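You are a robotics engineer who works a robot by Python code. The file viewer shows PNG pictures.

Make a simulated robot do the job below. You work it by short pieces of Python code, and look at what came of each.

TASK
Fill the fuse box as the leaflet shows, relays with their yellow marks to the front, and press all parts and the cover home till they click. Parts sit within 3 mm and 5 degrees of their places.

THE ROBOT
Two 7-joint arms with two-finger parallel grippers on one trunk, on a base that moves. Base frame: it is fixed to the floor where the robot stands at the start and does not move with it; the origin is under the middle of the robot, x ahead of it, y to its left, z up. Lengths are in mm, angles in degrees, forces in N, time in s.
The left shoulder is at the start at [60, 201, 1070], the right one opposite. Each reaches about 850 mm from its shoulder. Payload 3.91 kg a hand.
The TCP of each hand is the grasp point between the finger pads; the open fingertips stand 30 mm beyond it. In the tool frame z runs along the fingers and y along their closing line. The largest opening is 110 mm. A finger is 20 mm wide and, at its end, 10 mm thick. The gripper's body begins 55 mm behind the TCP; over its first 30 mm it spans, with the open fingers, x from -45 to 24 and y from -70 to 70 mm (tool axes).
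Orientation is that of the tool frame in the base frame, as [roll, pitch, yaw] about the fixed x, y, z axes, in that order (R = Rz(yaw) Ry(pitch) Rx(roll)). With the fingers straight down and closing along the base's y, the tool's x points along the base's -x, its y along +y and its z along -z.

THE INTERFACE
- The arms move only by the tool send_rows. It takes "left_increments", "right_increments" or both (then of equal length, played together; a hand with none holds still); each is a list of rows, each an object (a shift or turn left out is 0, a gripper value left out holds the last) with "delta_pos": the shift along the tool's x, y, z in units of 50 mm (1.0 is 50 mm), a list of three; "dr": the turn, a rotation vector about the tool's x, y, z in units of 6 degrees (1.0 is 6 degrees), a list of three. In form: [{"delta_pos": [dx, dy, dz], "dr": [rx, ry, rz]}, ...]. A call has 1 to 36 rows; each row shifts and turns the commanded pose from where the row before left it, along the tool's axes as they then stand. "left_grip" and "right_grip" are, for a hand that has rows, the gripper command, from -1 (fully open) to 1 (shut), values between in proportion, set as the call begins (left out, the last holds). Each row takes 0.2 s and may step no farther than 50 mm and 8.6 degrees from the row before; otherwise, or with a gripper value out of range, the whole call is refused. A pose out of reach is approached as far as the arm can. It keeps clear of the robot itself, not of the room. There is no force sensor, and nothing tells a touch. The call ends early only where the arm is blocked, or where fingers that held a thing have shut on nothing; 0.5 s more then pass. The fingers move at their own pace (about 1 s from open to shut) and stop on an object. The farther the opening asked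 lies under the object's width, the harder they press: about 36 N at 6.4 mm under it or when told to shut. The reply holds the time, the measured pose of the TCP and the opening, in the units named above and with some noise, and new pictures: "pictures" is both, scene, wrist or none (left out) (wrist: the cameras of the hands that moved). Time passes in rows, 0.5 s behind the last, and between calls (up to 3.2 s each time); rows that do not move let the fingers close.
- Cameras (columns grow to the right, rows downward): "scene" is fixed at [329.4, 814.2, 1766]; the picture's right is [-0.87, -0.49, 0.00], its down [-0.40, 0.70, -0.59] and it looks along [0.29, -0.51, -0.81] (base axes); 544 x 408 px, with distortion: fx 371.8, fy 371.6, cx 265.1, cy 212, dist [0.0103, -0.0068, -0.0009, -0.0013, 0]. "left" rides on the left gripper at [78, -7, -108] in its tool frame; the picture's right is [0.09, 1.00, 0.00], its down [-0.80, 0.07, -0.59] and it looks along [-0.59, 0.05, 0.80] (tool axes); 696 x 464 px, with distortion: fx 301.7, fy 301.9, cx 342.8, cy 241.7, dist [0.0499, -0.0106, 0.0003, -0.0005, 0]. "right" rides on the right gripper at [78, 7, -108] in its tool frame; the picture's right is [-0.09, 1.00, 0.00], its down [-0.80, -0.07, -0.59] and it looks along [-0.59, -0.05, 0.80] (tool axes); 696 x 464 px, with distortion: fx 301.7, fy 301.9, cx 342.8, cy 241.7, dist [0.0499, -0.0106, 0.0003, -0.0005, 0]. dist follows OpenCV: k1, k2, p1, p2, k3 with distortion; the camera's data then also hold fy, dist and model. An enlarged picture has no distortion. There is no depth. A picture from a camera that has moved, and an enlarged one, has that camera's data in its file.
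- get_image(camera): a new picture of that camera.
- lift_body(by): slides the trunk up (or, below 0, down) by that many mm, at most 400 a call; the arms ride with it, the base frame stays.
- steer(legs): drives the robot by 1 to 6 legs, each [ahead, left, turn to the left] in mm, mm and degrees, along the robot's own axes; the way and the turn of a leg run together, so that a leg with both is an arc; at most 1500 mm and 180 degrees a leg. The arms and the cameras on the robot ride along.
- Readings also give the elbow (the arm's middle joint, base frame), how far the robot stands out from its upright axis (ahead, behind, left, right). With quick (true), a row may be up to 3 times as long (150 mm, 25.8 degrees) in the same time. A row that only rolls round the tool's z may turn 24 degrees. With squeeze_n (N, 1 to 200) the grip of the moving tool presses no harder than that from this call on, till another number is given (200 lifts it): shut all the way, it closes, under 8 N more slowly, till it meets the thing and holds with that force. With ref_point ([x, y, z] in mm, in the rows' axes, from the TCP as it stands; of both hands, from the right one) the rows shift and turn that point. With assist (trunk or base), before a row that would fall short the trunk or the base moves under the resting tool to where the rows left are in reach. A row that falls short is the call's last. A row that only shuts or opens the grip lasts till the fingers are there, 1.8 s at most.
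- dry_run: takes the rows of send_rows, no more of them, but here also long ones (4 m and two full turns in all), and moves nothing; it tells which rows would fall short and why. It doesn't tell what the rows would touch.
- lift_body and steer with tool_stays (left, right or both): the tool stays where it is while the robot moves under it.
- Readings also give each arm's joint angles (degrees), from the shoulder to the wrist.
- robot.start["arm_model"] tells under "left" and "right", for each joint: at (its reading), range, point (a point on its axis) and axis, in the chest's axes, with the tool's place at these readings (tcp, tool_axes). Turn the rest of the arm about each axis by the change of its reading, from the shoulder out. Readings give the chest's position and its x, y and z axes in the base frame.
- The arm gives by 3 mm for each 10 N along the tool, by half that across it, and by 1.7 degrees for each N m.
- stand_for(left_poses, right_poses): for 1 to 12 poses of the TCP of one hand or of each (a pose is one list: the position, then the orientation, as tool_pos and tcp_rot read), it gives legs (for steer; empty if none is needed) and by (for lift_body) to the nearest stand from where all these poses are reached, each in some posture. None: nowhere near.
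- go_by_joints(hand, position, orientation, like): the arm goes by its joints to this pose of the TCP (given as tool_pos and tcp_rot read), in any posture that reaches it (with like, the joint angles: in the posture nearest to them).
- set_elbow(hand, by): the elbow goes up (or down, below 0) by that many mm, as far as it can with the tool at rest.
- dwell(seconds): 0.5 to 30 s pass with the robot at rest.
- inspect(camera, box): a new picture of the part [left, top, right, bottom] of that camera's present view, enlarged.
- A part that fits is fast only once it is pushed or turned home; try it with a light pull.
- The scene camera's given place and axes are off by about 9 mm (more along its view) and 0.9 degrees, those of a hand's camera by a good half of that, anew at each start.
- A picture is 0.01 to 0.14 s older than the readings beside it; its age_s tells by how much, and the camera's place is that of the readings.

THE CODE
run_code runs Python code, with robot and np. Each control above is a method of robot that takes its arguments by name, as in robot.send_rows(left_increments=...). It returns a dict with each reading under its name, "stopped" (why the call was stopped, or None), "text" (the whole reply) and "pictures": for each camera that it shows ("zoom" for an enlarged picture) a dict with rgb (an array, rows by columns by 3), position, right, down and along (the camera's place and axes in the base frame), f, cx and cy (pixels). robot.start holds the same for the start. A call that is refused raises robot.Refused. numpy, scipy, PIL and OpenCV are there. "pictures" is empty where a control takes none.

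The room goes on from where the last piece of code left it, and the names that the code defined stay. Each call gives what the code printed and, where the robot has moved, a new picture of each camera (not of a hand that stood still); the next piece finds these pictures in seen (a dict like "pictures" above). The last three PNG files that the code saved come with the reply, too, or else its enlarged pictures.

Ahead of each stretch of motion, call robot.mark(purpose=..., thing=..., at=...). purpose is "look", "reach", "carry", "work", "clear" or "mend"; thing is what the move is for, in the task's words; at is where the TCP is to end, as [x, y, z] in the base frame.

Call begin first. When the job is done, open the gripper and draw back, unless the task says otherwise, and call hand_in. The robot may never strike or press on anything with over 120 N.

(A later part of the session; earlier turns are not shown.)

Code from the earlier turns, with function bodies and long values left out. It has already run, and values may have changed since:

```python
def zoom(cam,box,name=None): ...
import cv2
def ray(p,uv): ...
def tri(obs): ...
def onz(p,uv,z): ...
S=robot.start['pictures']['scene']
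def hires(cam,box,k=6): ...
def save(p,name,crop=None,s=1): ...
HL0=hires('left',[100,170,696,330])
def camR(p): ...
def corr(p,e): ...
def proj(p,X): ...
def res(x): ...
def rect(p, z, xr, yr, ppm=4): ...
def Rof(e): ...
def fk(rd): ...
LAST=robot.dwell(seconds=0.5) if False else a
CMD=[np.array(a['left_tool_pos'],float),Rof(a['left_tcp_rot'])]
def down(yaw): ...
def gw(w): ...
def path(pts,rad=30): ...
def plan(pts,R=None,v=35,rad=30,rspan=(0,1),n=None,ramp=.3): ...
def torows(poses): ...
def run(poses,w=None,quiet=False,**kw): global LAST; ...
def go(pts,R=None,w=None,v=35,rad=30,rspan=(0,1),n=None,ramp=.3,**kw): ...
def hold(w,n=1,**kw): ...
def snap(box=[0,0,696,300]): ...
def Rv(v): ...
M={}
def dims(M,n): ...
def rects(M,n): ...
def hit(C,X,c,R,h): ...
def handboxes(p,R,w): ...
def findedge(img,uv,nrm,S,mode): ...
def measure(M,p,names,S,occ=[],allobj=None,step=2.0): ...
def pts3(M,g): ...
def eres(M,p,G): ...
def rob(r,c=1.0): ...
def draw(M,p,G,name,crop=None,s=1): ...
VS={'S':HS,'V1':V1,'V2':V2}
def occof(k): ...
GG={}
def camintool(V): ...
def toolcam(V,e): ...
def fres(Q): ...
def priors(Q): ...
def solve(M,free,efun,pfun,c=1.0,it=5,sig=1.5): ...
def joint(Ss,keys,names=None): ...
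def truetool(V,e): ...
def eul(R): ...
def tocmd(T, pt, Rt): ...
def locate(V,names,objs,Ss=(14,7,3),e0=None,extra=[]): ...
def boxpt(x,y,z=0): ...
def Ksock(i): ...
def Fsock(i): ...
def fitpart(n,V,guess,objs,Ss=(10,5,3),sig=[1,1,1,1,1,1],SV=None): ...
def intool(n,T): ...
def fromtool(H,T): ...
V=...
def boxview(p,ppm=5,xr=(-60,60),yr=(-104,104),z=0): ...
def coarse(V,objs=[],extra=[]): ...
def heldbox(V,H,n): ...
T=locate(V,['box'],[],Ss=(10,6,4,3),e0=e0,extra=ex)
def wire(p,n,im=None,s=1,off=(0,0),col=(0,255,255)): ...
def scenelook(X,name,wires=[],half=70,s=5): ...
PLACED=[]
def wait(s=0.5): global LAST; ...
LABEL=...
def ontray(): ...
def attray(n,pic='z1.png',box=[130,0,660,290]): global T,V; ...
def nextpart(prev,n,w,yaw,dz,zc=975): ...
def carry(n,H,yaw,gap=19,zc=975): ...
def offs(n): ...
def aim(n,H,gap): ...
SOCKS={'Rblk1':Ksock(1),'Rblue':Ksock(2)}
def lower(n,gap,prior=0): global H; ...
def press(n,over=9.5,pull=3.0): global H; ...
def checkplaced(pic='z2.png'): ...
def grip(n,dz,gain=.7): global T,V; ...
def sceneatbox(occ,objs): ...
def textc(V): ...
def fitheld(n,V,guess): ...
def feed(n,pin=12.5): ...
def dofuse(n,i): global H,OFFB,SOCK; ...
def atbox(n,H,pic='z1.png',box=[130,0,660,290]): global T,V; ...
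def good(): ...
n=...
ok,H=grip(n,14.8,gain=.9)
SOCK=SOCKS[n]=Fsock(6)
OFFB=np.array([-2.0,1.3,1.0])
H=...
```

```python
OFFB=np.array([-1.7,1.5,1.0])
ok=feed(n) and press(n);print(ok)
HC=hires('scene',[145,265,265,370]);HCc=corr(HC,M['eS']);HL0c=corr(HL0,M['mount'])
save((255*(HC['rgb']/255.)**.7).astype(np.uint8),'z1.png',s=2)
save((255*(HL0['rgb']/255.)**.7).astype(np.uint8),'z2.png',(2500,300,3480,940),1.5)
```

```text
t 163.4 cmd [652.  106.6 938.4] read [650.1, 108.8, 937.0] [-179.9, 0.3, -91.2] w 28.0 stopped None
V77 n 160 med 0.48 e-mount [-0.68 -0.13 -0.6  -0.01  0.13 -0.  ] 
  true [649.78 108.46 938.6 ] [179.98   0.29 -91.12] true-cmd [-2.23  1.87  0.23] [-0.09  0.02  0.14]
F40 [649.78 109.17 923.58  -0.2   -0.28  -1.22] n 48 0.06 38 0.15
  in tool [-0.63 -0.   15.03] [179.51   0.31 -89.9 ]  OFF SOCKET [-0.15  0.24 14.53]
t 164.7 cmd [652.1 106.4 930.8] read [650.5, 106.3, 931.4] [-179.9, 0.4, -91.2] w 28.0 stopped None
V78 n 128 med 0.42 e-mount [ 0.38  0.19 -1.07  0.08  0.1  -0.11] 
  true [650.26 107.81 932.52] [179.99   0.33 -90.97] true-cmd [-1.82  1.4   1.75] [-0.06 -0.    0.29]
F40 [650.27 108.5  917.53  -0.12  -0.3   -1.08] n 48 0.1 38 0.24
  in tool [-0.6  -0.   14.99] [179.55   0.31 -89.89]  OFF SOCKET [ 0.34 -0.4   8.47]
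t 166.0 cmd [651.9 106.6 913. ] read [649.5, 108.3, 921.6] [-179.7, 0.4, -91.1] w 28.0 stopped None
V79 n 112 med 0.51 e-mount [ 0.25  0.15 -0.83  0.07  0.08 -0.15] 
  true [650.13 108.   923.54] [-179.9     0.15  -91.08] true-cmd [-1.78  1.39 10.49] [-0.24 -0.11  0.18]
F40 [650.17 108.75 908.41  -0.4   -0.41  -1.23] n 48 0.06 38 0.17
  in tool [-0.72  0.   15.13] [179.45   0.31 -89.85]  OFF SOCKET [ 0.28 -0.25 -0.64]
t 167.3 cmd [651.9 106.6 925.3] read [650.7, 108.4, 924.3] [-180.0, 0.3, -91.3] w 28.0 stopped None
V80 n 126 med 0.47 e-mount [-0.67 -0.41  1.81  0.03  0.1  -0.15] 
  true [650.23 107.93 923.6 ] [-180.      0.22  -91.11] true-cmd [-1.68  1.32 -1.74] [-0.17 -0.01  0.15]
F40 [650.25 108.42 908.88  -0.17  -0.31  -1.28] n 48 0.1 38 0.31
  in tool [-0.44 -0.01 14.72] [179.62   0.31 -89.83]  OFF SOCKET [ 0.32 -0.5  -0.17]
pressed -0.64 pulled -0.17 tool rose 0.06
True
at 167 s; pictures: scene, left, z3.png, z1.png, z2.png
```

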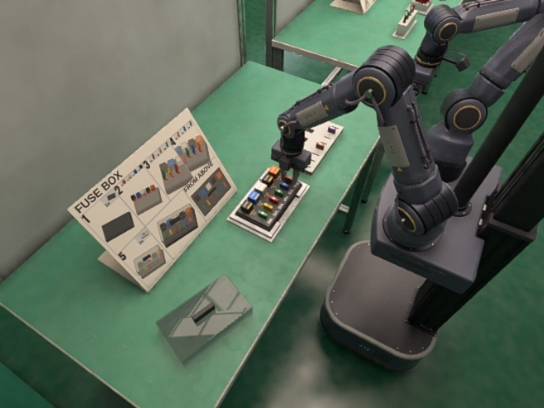

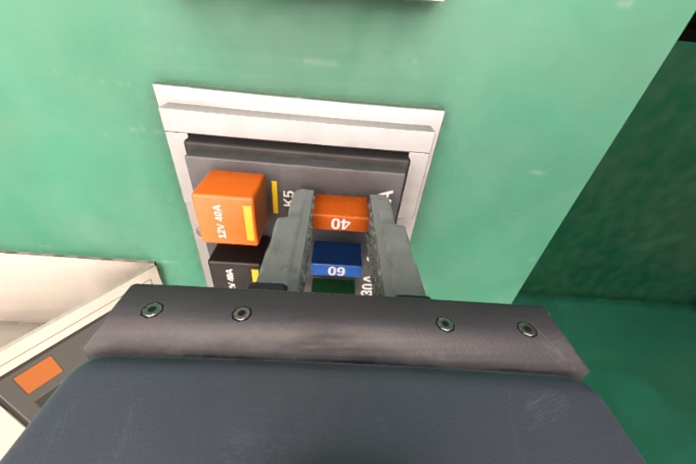

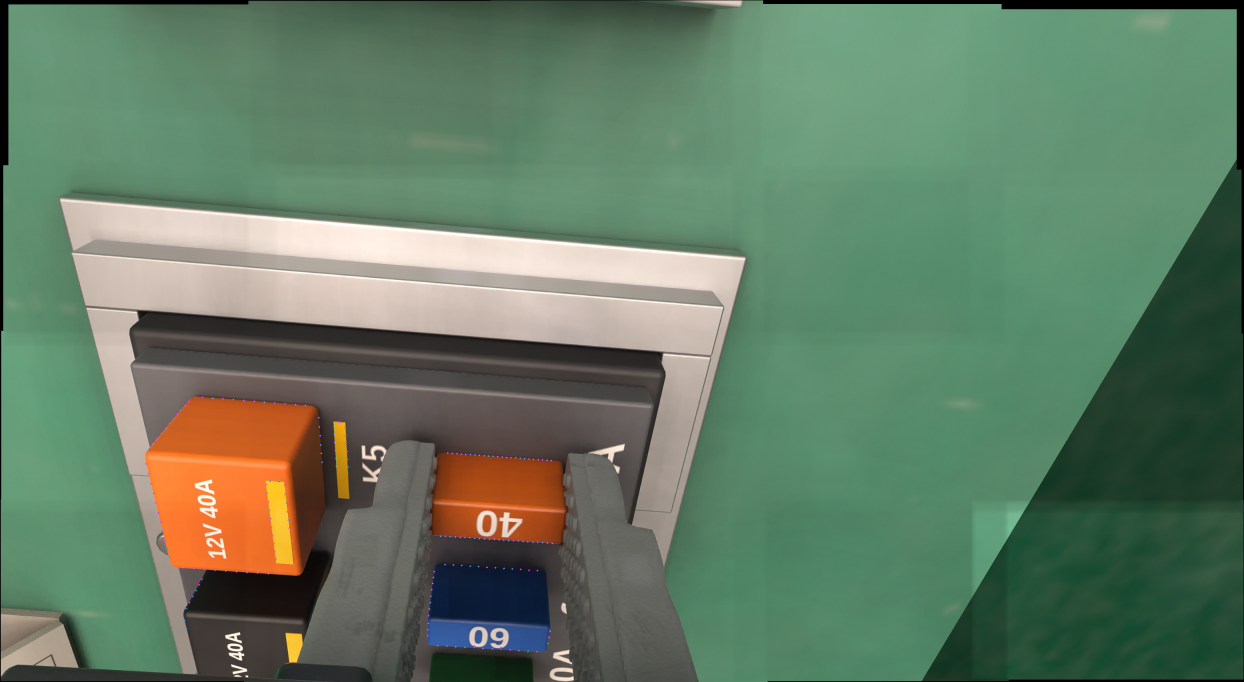

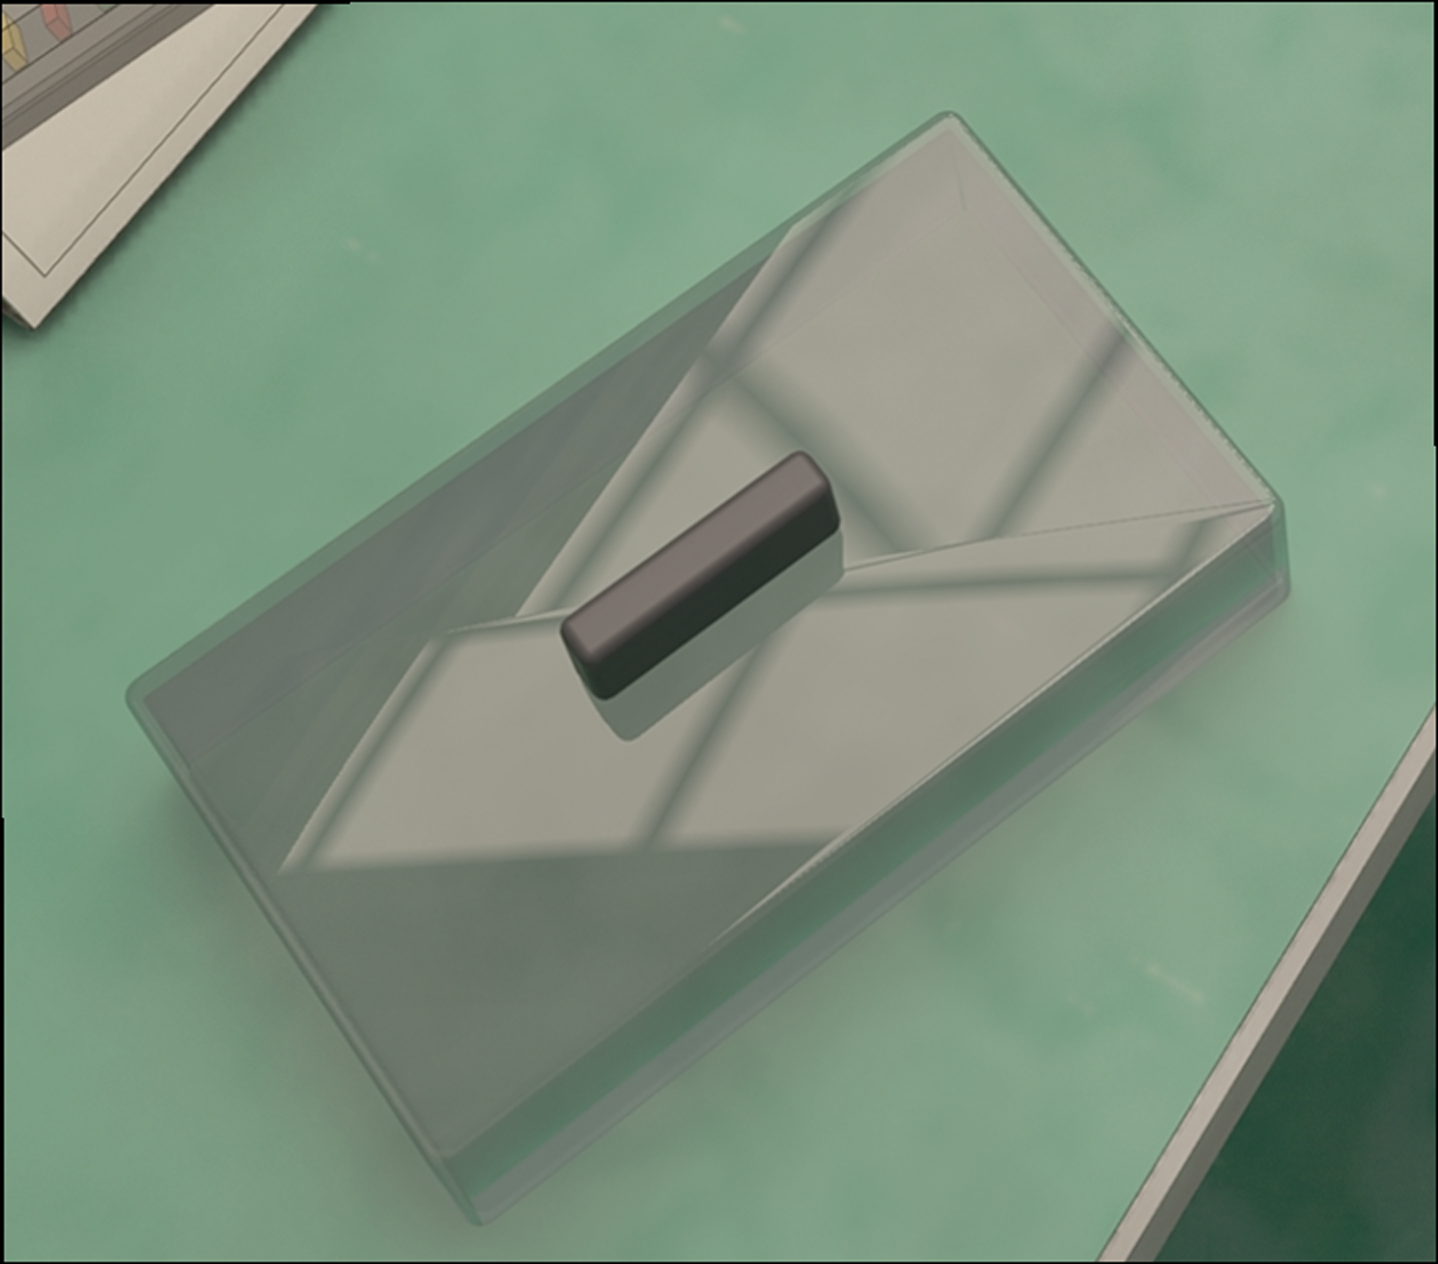

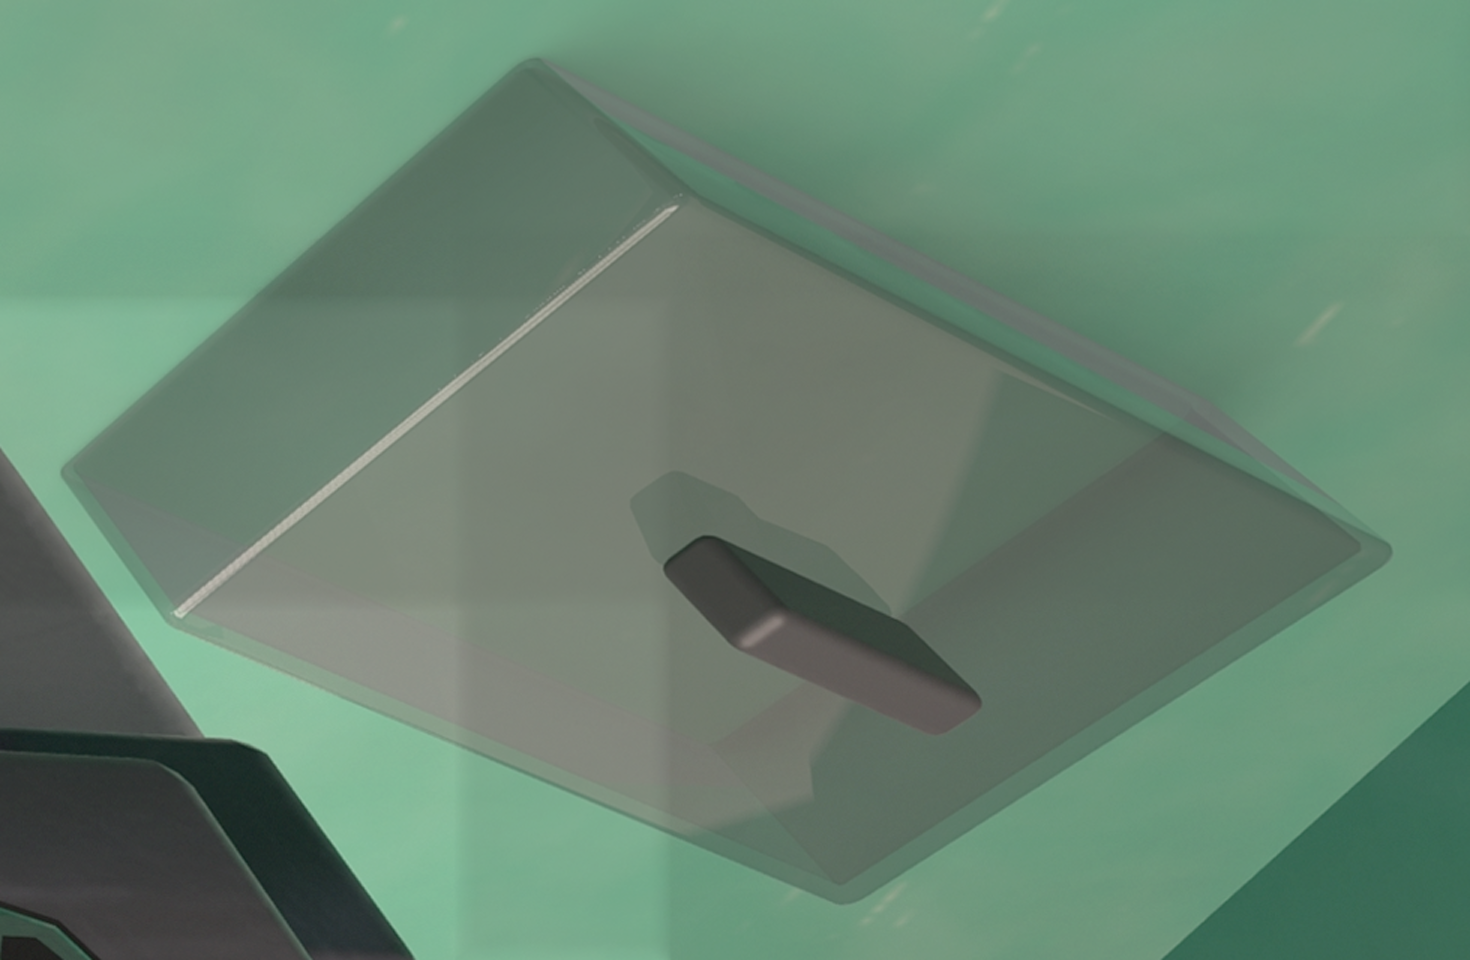

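```python
cs={'A_top':((951,108),(170,622)),'B_top':((1284,500),(690,195)),'C_top':((445,1160),(1398,553)),'D_top':((122,693),(845,910)),'B_bot':((1293,597),(535,53)),'h1':((817,465),(762,630)),'h2':((576,644),(962,721))}
CP={}
for k_,(a_,b_) in cs.items():
    CP[k_],e_=tri([(HCc,(a_[0]/2,a_[1]/2)),(HL0c,(2500+b_[0]/1.5,300+b_[1]/1.5))]);print(k_,CP[k_],e_)
c0=np.mean([CP[k_] for k_ in('A_top','B_top','C_top','D_top')],0);ax=CP['D_top']-CP['A_top']+CP['C_top']-CP['B_top'];cy_=np.degrees(np.arctan2(ax[1],ax[0]))-90
M['cov']=np.r_[c0,0,0,cy_];M['covd']=np.array([np.linalg.norm(CP['A_top']-CP['B_top']),np.linalg.norm(ax)/2,CP['B_top'][2]-CP['B_bot'][2],2.])
M['han']=np.r_[(CP['h1']+CP['h2'])/2,0,0,cy_];M['hand']=np.array([14,70,22,3.]);M['eL0']=M['mount'].copy()
for S_ in(8,5,3,3):
    Ga=measure(M,HCc,['cov','han'],S_*.7,[],allobj=[],step=1.5);Gb=measure(M,corr(HL0,M['eL0']),['cov','han'],S_,[],allobj=[],step=1.5)
    solve(M,{'cov':[0,1,2,5],'han':[0,1,2,5],'covd':None,'hand':None,'eL0':None},lambda Q:np.r_[eres(Q,HCc,Ga),eres(Q,corr(HL0,Q['eL0']),Gb)],
      lambda Q:np.r_[(Q['eL0']-Q['mount'])/[.8,.8,.8,.08,.08,.08],(Q['covd'][3]-2)/.5,(Q['hand'][3]-3)/.5,(Q['han'][2]-Q['hand'][2]-Q['cov'][2])/.5],c=max(.7,S_/4),it=3)
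for k_ in('cov','covd','han','hand'):print(k_,M[k_].round(2))
print((M['eL0']-M['mount']).round(2))
# the box's deck and body, from the empty box's pictures
M['deck']=M['box'].copy();M['deck'][2]-=.3;M['deckd']=np.array([112,200,8,.8]);M['body']=M['deck']-[0,0,8,0,0,0];M['bodyd']=np.array([120,208,24,2.])
ims=[]
for k_ in('V1','V31','V78'):
    p=corr(VS[k_],M['e'+k_]);im=(255*(p['rgb']/255.)**.6).astype(np.uint8);wire(p,'deck',im);wire(p,'body',im,col=(255,255,0))
    row=[]
    for X in [boxpt(56,-100,-4),boxpt(-56,-100,-4)]+([boxpt(-56,100,-4)] if k_=='V1' else []):
        u,v=proj(p,X).astype(int);row.append(cv2.resize(cv2.getRectSubPix(im,(220,220),(float(u),float(v))),None,fx=1.8,fy=1.8))
    ims+=row
ims.append(ims[0]*0);save(np.vstack([np.hstack(ims[:4]),np.hstack(ims[4:])]),'z1.png')
```

```text
A_top [646.4 483.  897.9] [0.4, 0.4]
B_top [536.  524.9 898.7] [0.5, 0.5]
C_top [608.  715.  899.1] [0.6, 0.6]
D_top [720.6 674.2 897.9] [1.3, 1.3]
B_bot [535.1 526.7 852.5] [0.5, 0.5]
h1 [617.2 572.4 921.8] [0.4, 0.4]
h2 [637.9 626.5 921.8] [0.7, 0.7]
cov [628.05 600.35 898.27   0.     0.   -20.99]
covd [120.65 205.44  47.59   1.91]
han [625.93 596.8  925.13   0.     0.   -20.77]
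hand [10.96 61.66 26.25  3.2 ]
[ 0.15 -0.12  0.18  0.01  0.01 -0.06]
at 167 s; pictures: z1.png
```

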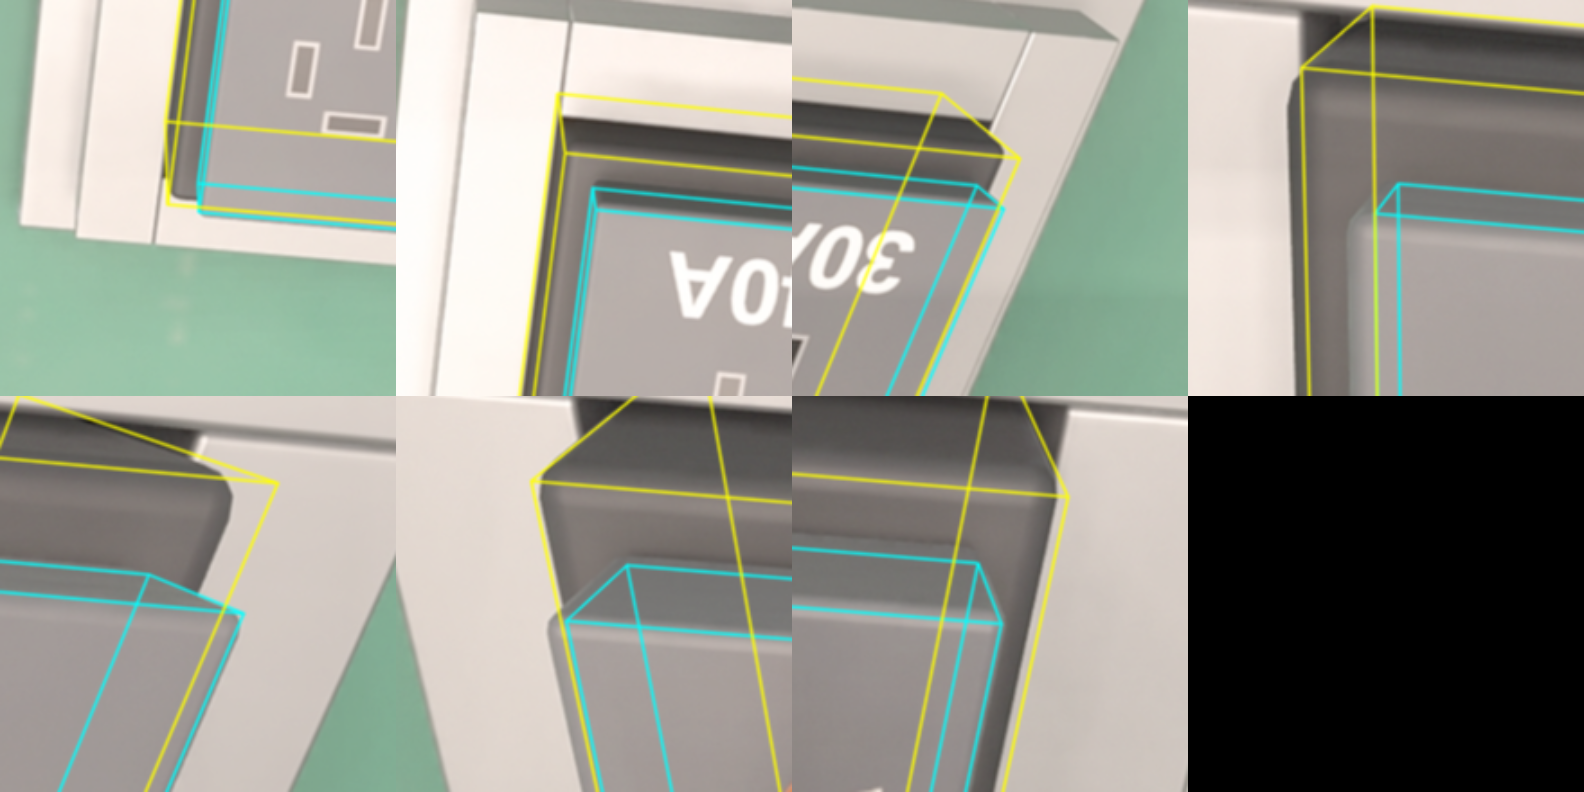

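```python
M['han']=M['cov']+[0,0,24,0,0,0];M['hand']=np.array([14,66,24,3.])
for S_ in(10,6,3,3):
    Ga=measure(M,HCc,['han'],S_*.7,[],allobj=[],step=1);Gb=measure(M,corr(HL0,M['eL0']),['han'],S_,[],allobj=[],step=1)
    solve(M,{'han':[0,1,2,5],'hand':None},lambda Q:np.r_[eres(Q,HCc,Ga),eres(Q,corr(HL0,Q['eL0']),Gb)],lambda Q:np.r_[(Q['hand'][3]-3)/.5,(Q['han'][2]-Q['hand'][2]-Q['cov'][2])/.5,(Q['han']-Q['cov'])[:2]/.3],c=max(.7,S_/4),it=3)
print(M['han'].round(2),M['hand'].round(2))
im=HC['rgb'].copy();wire(HCc,'han',im);wire(HCc,'cov',im);save(im,'z2.png',s=1.3)
M['deck']=np.r_[boxpt(.6,0,-.3),M['box'][3:]];M['deckd']=np.array([113.5,199.5,10,.8]);M['body']=M['deck']-[0,0,10,0,0,0];M['bodyd']=np.array([120,206,22,2.])
ks=['V1','S','V30','V29','V78','V33','V71','V7','V41','V21']
for S_ in(6,4,3):
    GD={k_:measure(M,corr(VS[k_],M['e'+k_]),['deck','body'],min(S_,3) if k_ in('S','V1') else S_,occof(k_),allobj=PLACED if k_ not in('S','V1') else [],step=4) for k_ in ks}
    for k_ in ks:
        for g in GD[k_]:
            if g['n']=='body':
                keep=(g['sg'][:,2]==1)&~hit(corr(VS[k_],M['e'+k_])['position'],pts3(M,g),M['deck'][:3]-[0,0,5],Rv(M['deck'][3:]),M['deckd'][:3]/2+.5)
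                for f_ in('sg','N','m','nr'):g[f_]=g[f_][keep]
    solve(M,{'deck':[0,1,2,5],'deckd':[0,1,2],'body':[0,1,2,5],'bodyd':[0,1]},lambda Q:np.concatenate([eres(Q,corr(VS[k_],Q['e'+k_]),GD[k_]) for k_ in ks]),lambda Q:np.r_[(Q['deck']-Q['body'])[[0,1,5]]/.1,(Q['deck'][2]-Q['deckd'][2]-Q['body'][2])/.3],c=1,it=3)
for k_ in('deck','deckd','body','bodyd','box'):print(k_,M[k_].round(2))
ims=[]
for k_ in('V1','V30','V78'):
    p=corr(VS[k_],M['e'+k_]);im=(255*(p['rgb']/255.)**.6).astype(np.uint8);wire(p,'deck',im);wire(p,'body',im,col=(255,255,0))
    for X in [boxpt(56,-100,-4),boxpt(-56,-100,-4)]+([boxpt(-56,100,-4)] if k_=='V1' else []):
        u,v=proj(p,X).astype(int);ims.append(cv2.resize(cv2.getRectSubPix(im,(220,220),(float(u),float(v))),None,fx=1.5,fy=1.5))
ims.append(ims[0]*0);save(np.vstack([np.hstack(ims[:4]),np.hstack(ims[4:])]),'z1.png')
Sc=corr(S,M['eS'])
print('leaflet foot',onz(Sc,(147,292),851).round(),onz(Sc,(237,190),851).round())
pg=M['cov'][:3]+[0,0,30+5]-[-1.8,1.3,.5]
ps=plan([[*CMD[0][:2],990],[*pg[:2],990],pg],down(-90+M['cov'][5]),rad=[36,26],v=42,rspan=(.15,.85))
print(len(ps),robot.dry_run(left_increments=torows(ps))['text'])
```

```text
[627.97 599.86 922.01   0.     0.   -20.91] [11.76 59.69 23.93  2.92]
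deck [675.78 188.31 886.25   0.     0.    -1.24]
deckd [113.98 199.95  10.01   0.8 ]
body [675.77 188.31 876.5    0.     0.    -1.23]
bodyd [121.83 207.74  22.     2.  ]
box [675.47 188.31 886.71   0.     0.    -1.25]
leaflet foot [813. 612. 851.] [794. 193. 851.]
20 every row is in reach
at 167 s; pictures: scene, z2.png, z1.png
```

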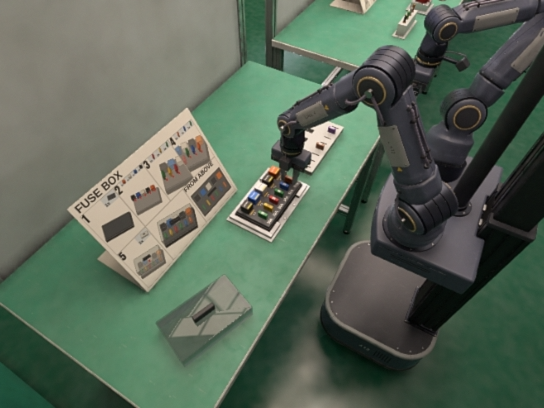

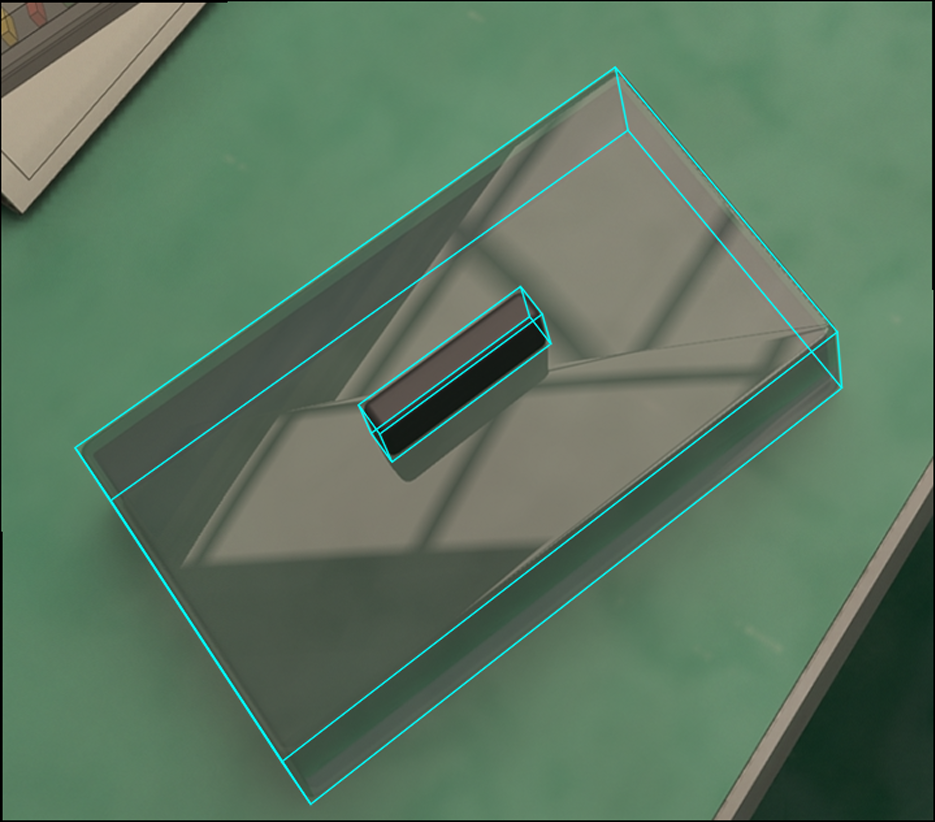

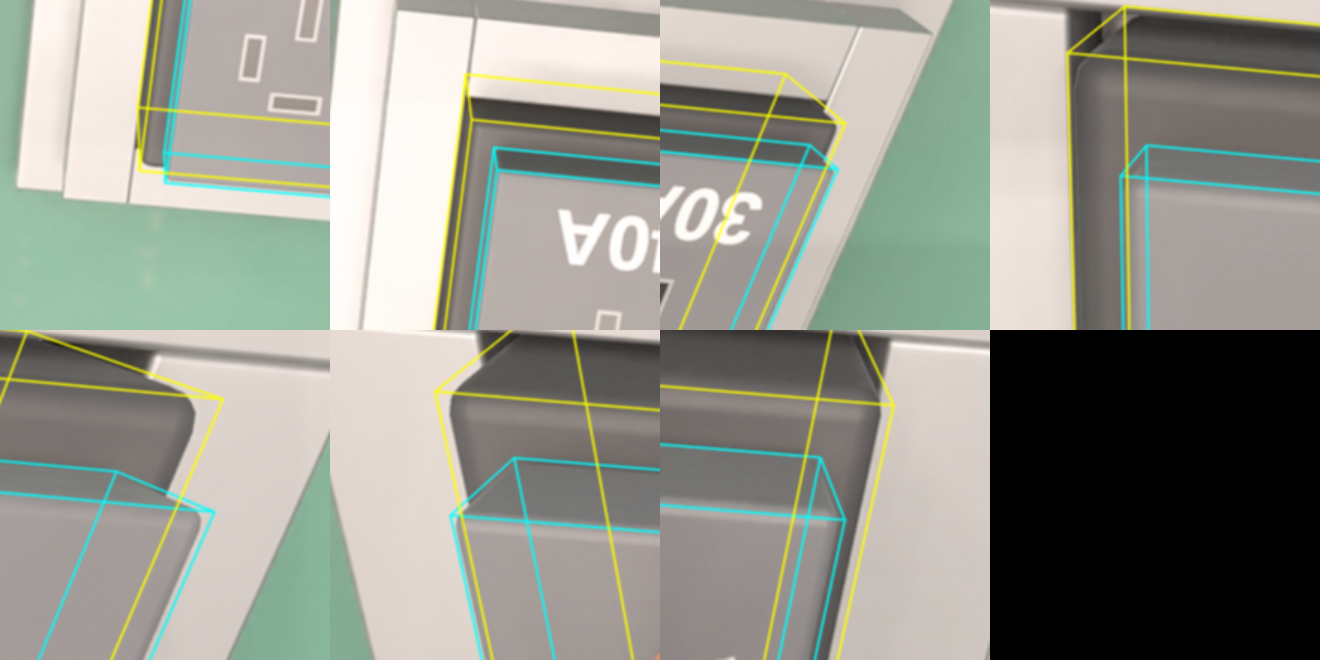

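```python
LABEL['cov']='cover'
robot.mark(purpose='clear',thing=LABEL['F40'],at=CMD[0].round().tolist())
hold(40)
pg=M['cov'][:3]+[0,0,34.5]-[-1.5,1.3,.3]
robot.mark(purpose='reach',thing='cover',at=pg.round().tolist())
go([[*CMD[0][:2],985],[*pg[:2],985],pg],down(-90+M['cov'][5]),rad=[36,30],v=42,rspan=(.15,.85))
checkplaced()
V=snap([60,0,660,290]);VC=V;save(V,'z1.png',s=.4)
```

```text
t 168.0 cmd [651.9 106.6 925.3] read [648.3, 107.9, 926.8] [-179.9, 0.5, -91.3] w 39.6 stopped None
t 173.0 cmd [629.6 599.  932.5] read [626.6, 600.6, 932.1] [-179.8, -0.2, -110.8] w 39.6 stopped None
box moved [-0.29  0.03  0.    0.    0.   -0.12]
Rblk1 off [ 0.09  0.19 -0.38] rot [-0.05  0.01  0.05]
Rblue off [ 0.16  0.   -0.24] rot [-0.09  0.11 -0.25]
Rwht off [ 0.02  0.02 -0.05] rot [-0.05  0.    0.12]
Rblk2 off [ 0.09 -0.03 -0.41] rot [ 0.08  0.01 -0.14]
Rorg off [ 0.18 -0.13 -0.39] rot [-0.2   0.09 -0.04]
F30a off [ 0.06  0.22 -0.61] rot [-0.    0.01 -0.08]
F20 off [-0.03  0.31 -0.55] rot [-0.12  0.01  0.06]
F50 off [ 0.26  0.41 -0.66] rot [-0.23 -0.01 -0.05]
F30b off [-0.11  0.13 -0.3 ] rot [-0.16  0.01 -0.1 ]
F60 off [-0.07 -0.08 -0.68] rot [-0.06 -0.    0.1 ]
F40 off [ 0.2  -0.17 -0.61] rot [-0.12 -0.01  0.1 ]
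at 173 s; pictures: scene, left, z2.png, z1.png
```

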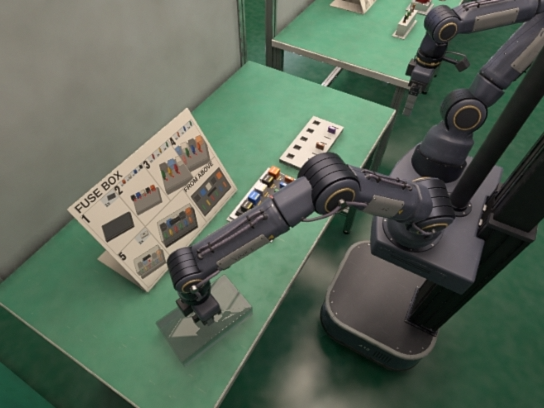

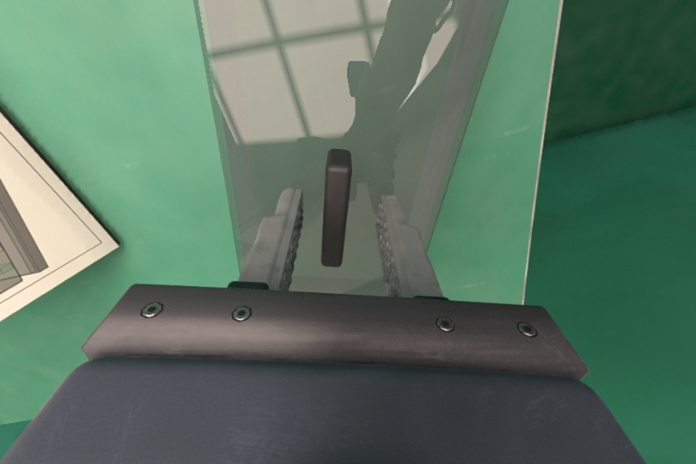

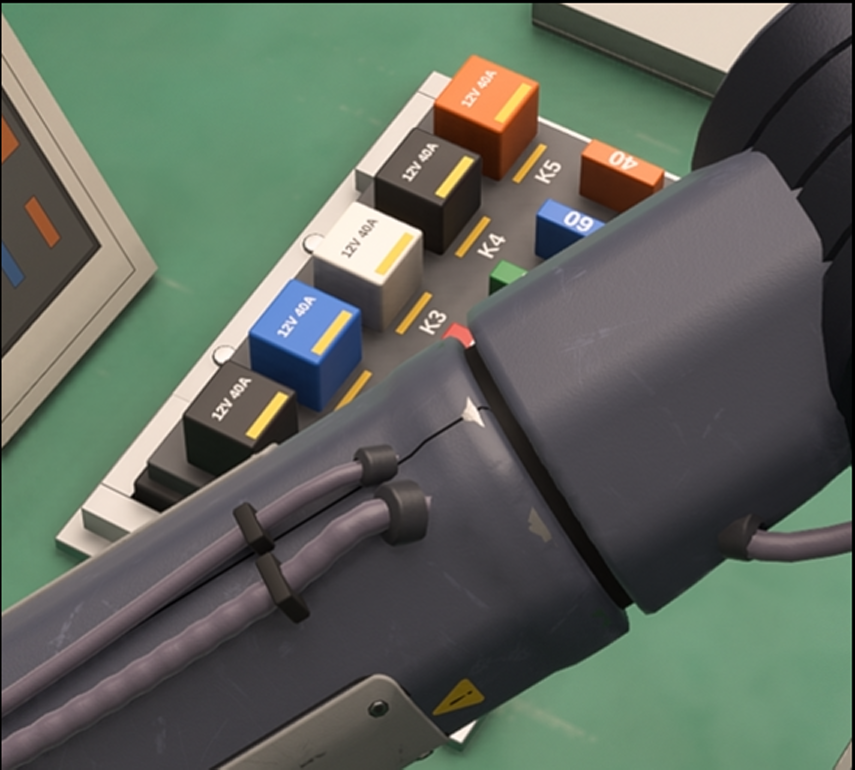

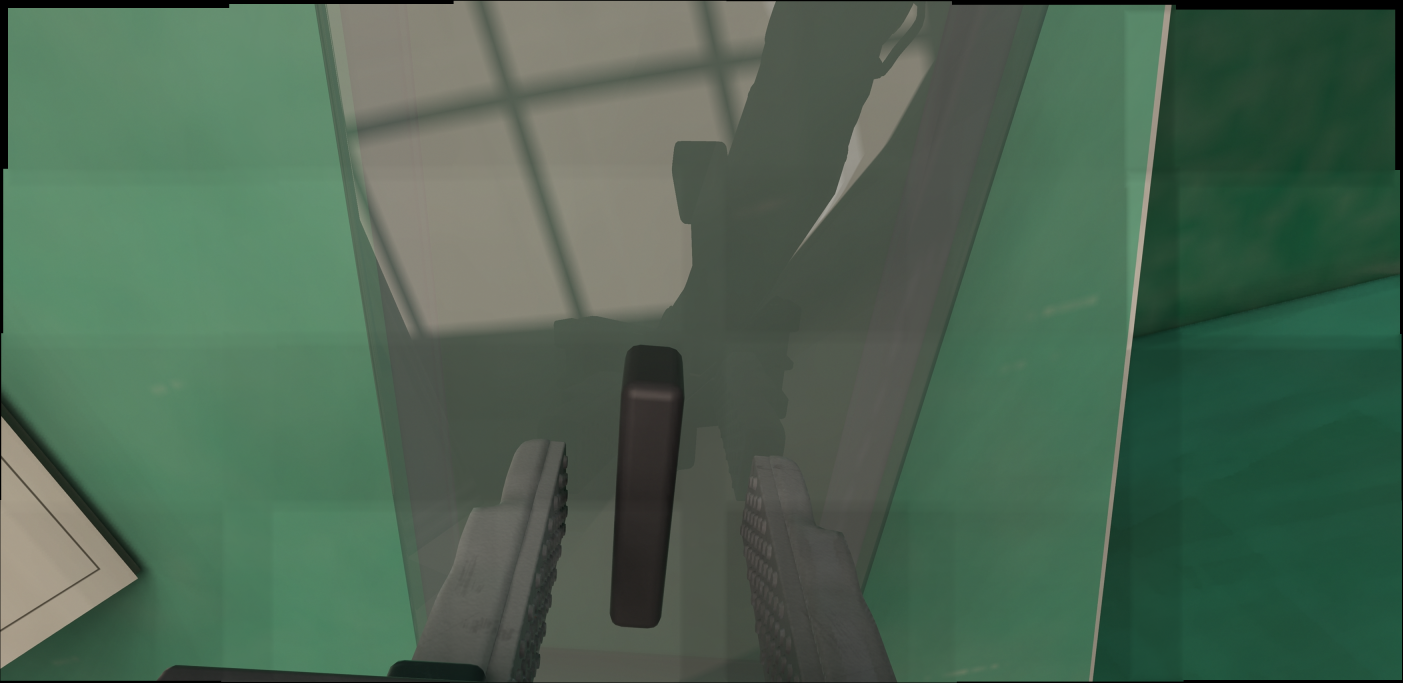

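```python
M['hand']=np.array([12,60,24,3.]);M['cov'][:2]=(M['cov'][:2]+M['han'][:2])/2
def link(Q):
    Q=dict(Q);Q['han']=np.r_[Q['cov'][:3]+Rv(Q['cov'][3:])[:,2]*Q['hand'][2],Q['cov'][3:]];return Q
M.update(link(M))
T=locate(V,['cov','han'],[],Ss=(30,16,8,4,3));k=V['k']
print(intool('cov',T)[0].round(2),eul(intool('cov',T)[1]))
d=M['cov'][:3]+[0,0,34]-T[0];d[2]=d[2] if abs(d[2])>1.5 else 0
run([(CMD[0]+.9*d,CMD[1])]*4,0)
V=snap([60,0,660,290]);T=locate(V,['cov','han'],[],Ss=(30,16,8,4,3));k=V['k']
for S_ in(4,3):
    Ga=measure(M,HCc,['cov','han'],3,[],allobj=[],step=1.5);Gb=measure(M,corr(HL0,M['eL0']),['cov','han'],3,[],allobj=[],step=1.5);Gc=measure(M,corr(V,M['e'+k]),['cov','han'],S_,occof(k),allobj=[],step=1.5);Gd=measure(M,corr(VC,M['e'+VC['k']]),['cov','han'],S_,occof(VC['k']),allobj=[],step=1.5)
    solve(M,{'cov':[0,1,2,5],'covd':None,'hand':None,'eL0':None,'e'+k:None,'e'+VC['k']:None},lambda Q:(lambda Q:np.r_[eres(Q,HCc,Ga),eres(Q,corr(HL0,Q['eL0']),Gb),eres(Q,corr(V,Q['e'+k]),Gc),eres(Q,corr(VC,Q['e'+VC['k']]),Gd)])(link(Q)),
      lambda Q:np.concatenate([(Q[e_]-Q['mount'])/[1,1,1,.1,.1,.1] for e_ in('eL0','e'+k,'e'+VC['k'])]+[[(Q['covd'][3]-2)/.5]]),c=.7,it=3);M.update(link(M))
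T=V['T']=truetool(V,M['e'+k]);H=intool('cov',T);print(M['covd'].round(2),M['hand'].round(2),H[0].round(2),eul(H[1]))
draw(M,corr(V,M['e'+k]),Gc,'z1.png',s=.4)
```

```text
V81 n 105 med 0.18 e-mount [ 0.96  1.83 -0.96 -0.05 -0.05 -0.06] 
  true [625.6  602.   934.67] [-179.94   -0.21 -110.77] true-cmd [-3.95  2.95  2.2 ] [-0.22  0.02  0.22]
[ 0.78 -2.88 36.41] [-179.79   -0.06  -89.78]
t 173.9 cmd [631.7 597.3 930.3] read [629.8, 599.3, 930.2] [-179.9, -0.3, -110.8] w 11.7 stopped None
V82 n 77 med 0.19 e-mount [ 0.76  1.72 -1.35 -0.05 -0.06 -0.04] 
  true [627.99 600.17 932.27] [-179.97   -0.32 -110.78] true-cmd [-3.72  2.83  1.96] [-0.31  0.08  0.21]
[121.06 205.94  47.53   2.07] [12.03 60.27 23.89  3.3 ] [-0.31  0.   34.37] [-179.67   -0.03  -89.79]
at 174 s; pictures: scene, left, z1.png
```

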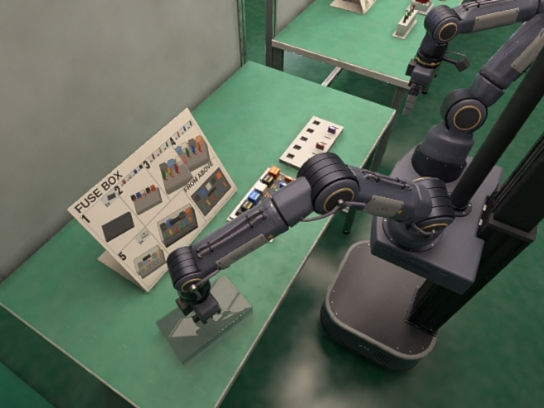

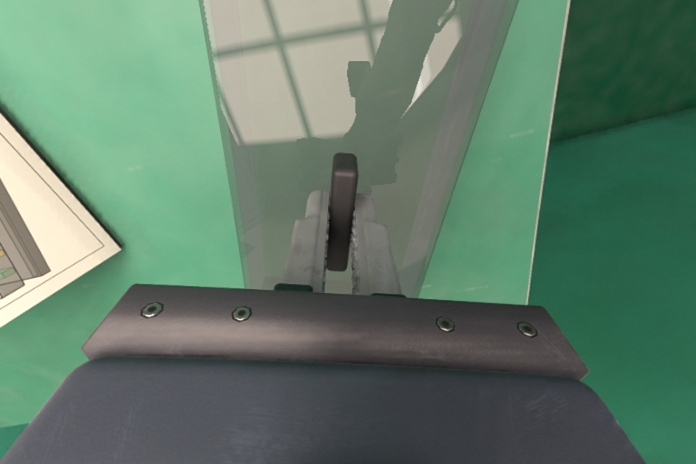

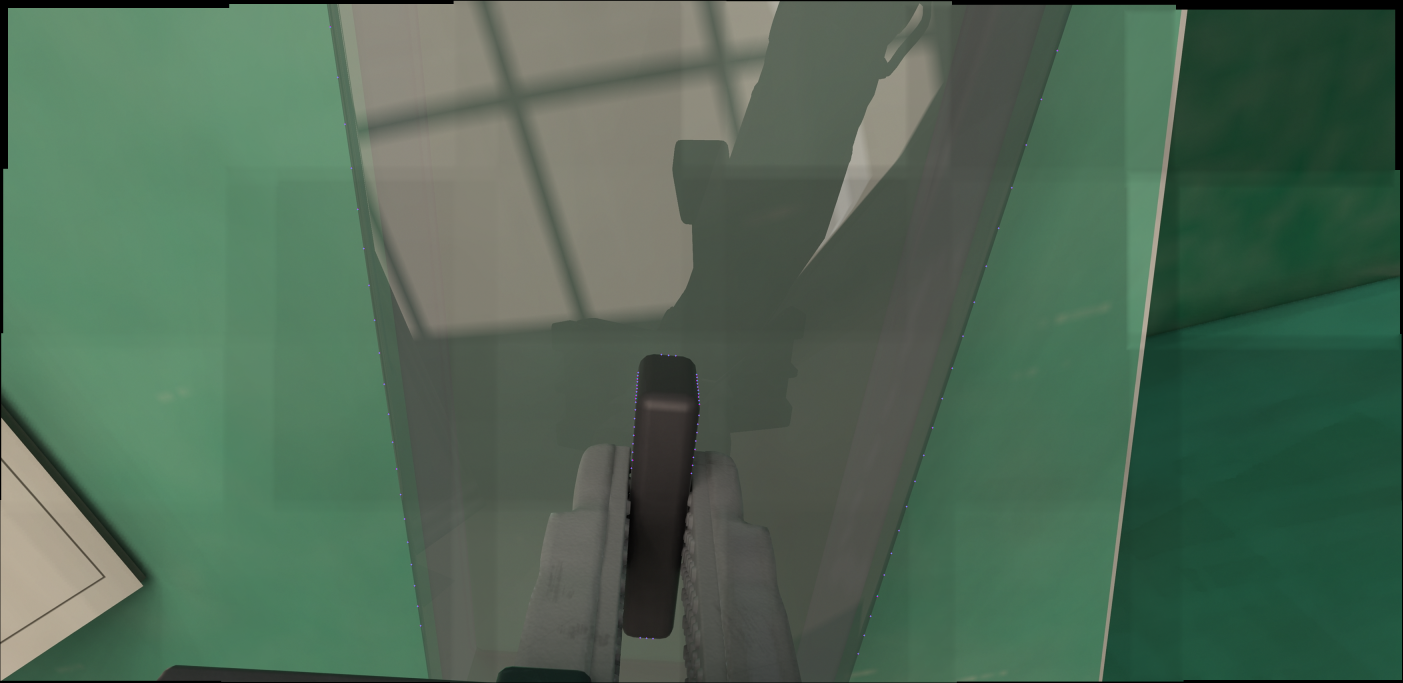

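```python
n='cov';SOCK=M['deck'][:3]-[0,0,10];OFFB=np.array([-2.2,1.6,1.0])
R=Rv(M['box'][3:])@H[1].T;ph=SOCK+[0,0,M['covd'][2]+44]-R@H[0]-OFFB
robot.mark(purpose='carry',thing='cover',at=(ph-[0,0,44]).round().tolist())
go([[*CMD[0][:2],1025],[*ph[:2],1025],ph],R,rad=[70,20],v=36,rspan=(.15,.8),ramp=.35)
V=snap([60,0,660,290]);save(V,'z1.png',s=.4)
SV=hires('scene',[215,150,320,245]);save(SV,'z2.png',s=2)
```

```text
t 179.1 cmd [ 678.   186.6 1001.2] read [676.6, 187.9, 1000.4] [179.9, -0.4, -91.2] w 11.6 stopped None
at 179 s; pictures: scene, left, z1.png, z2.png
```

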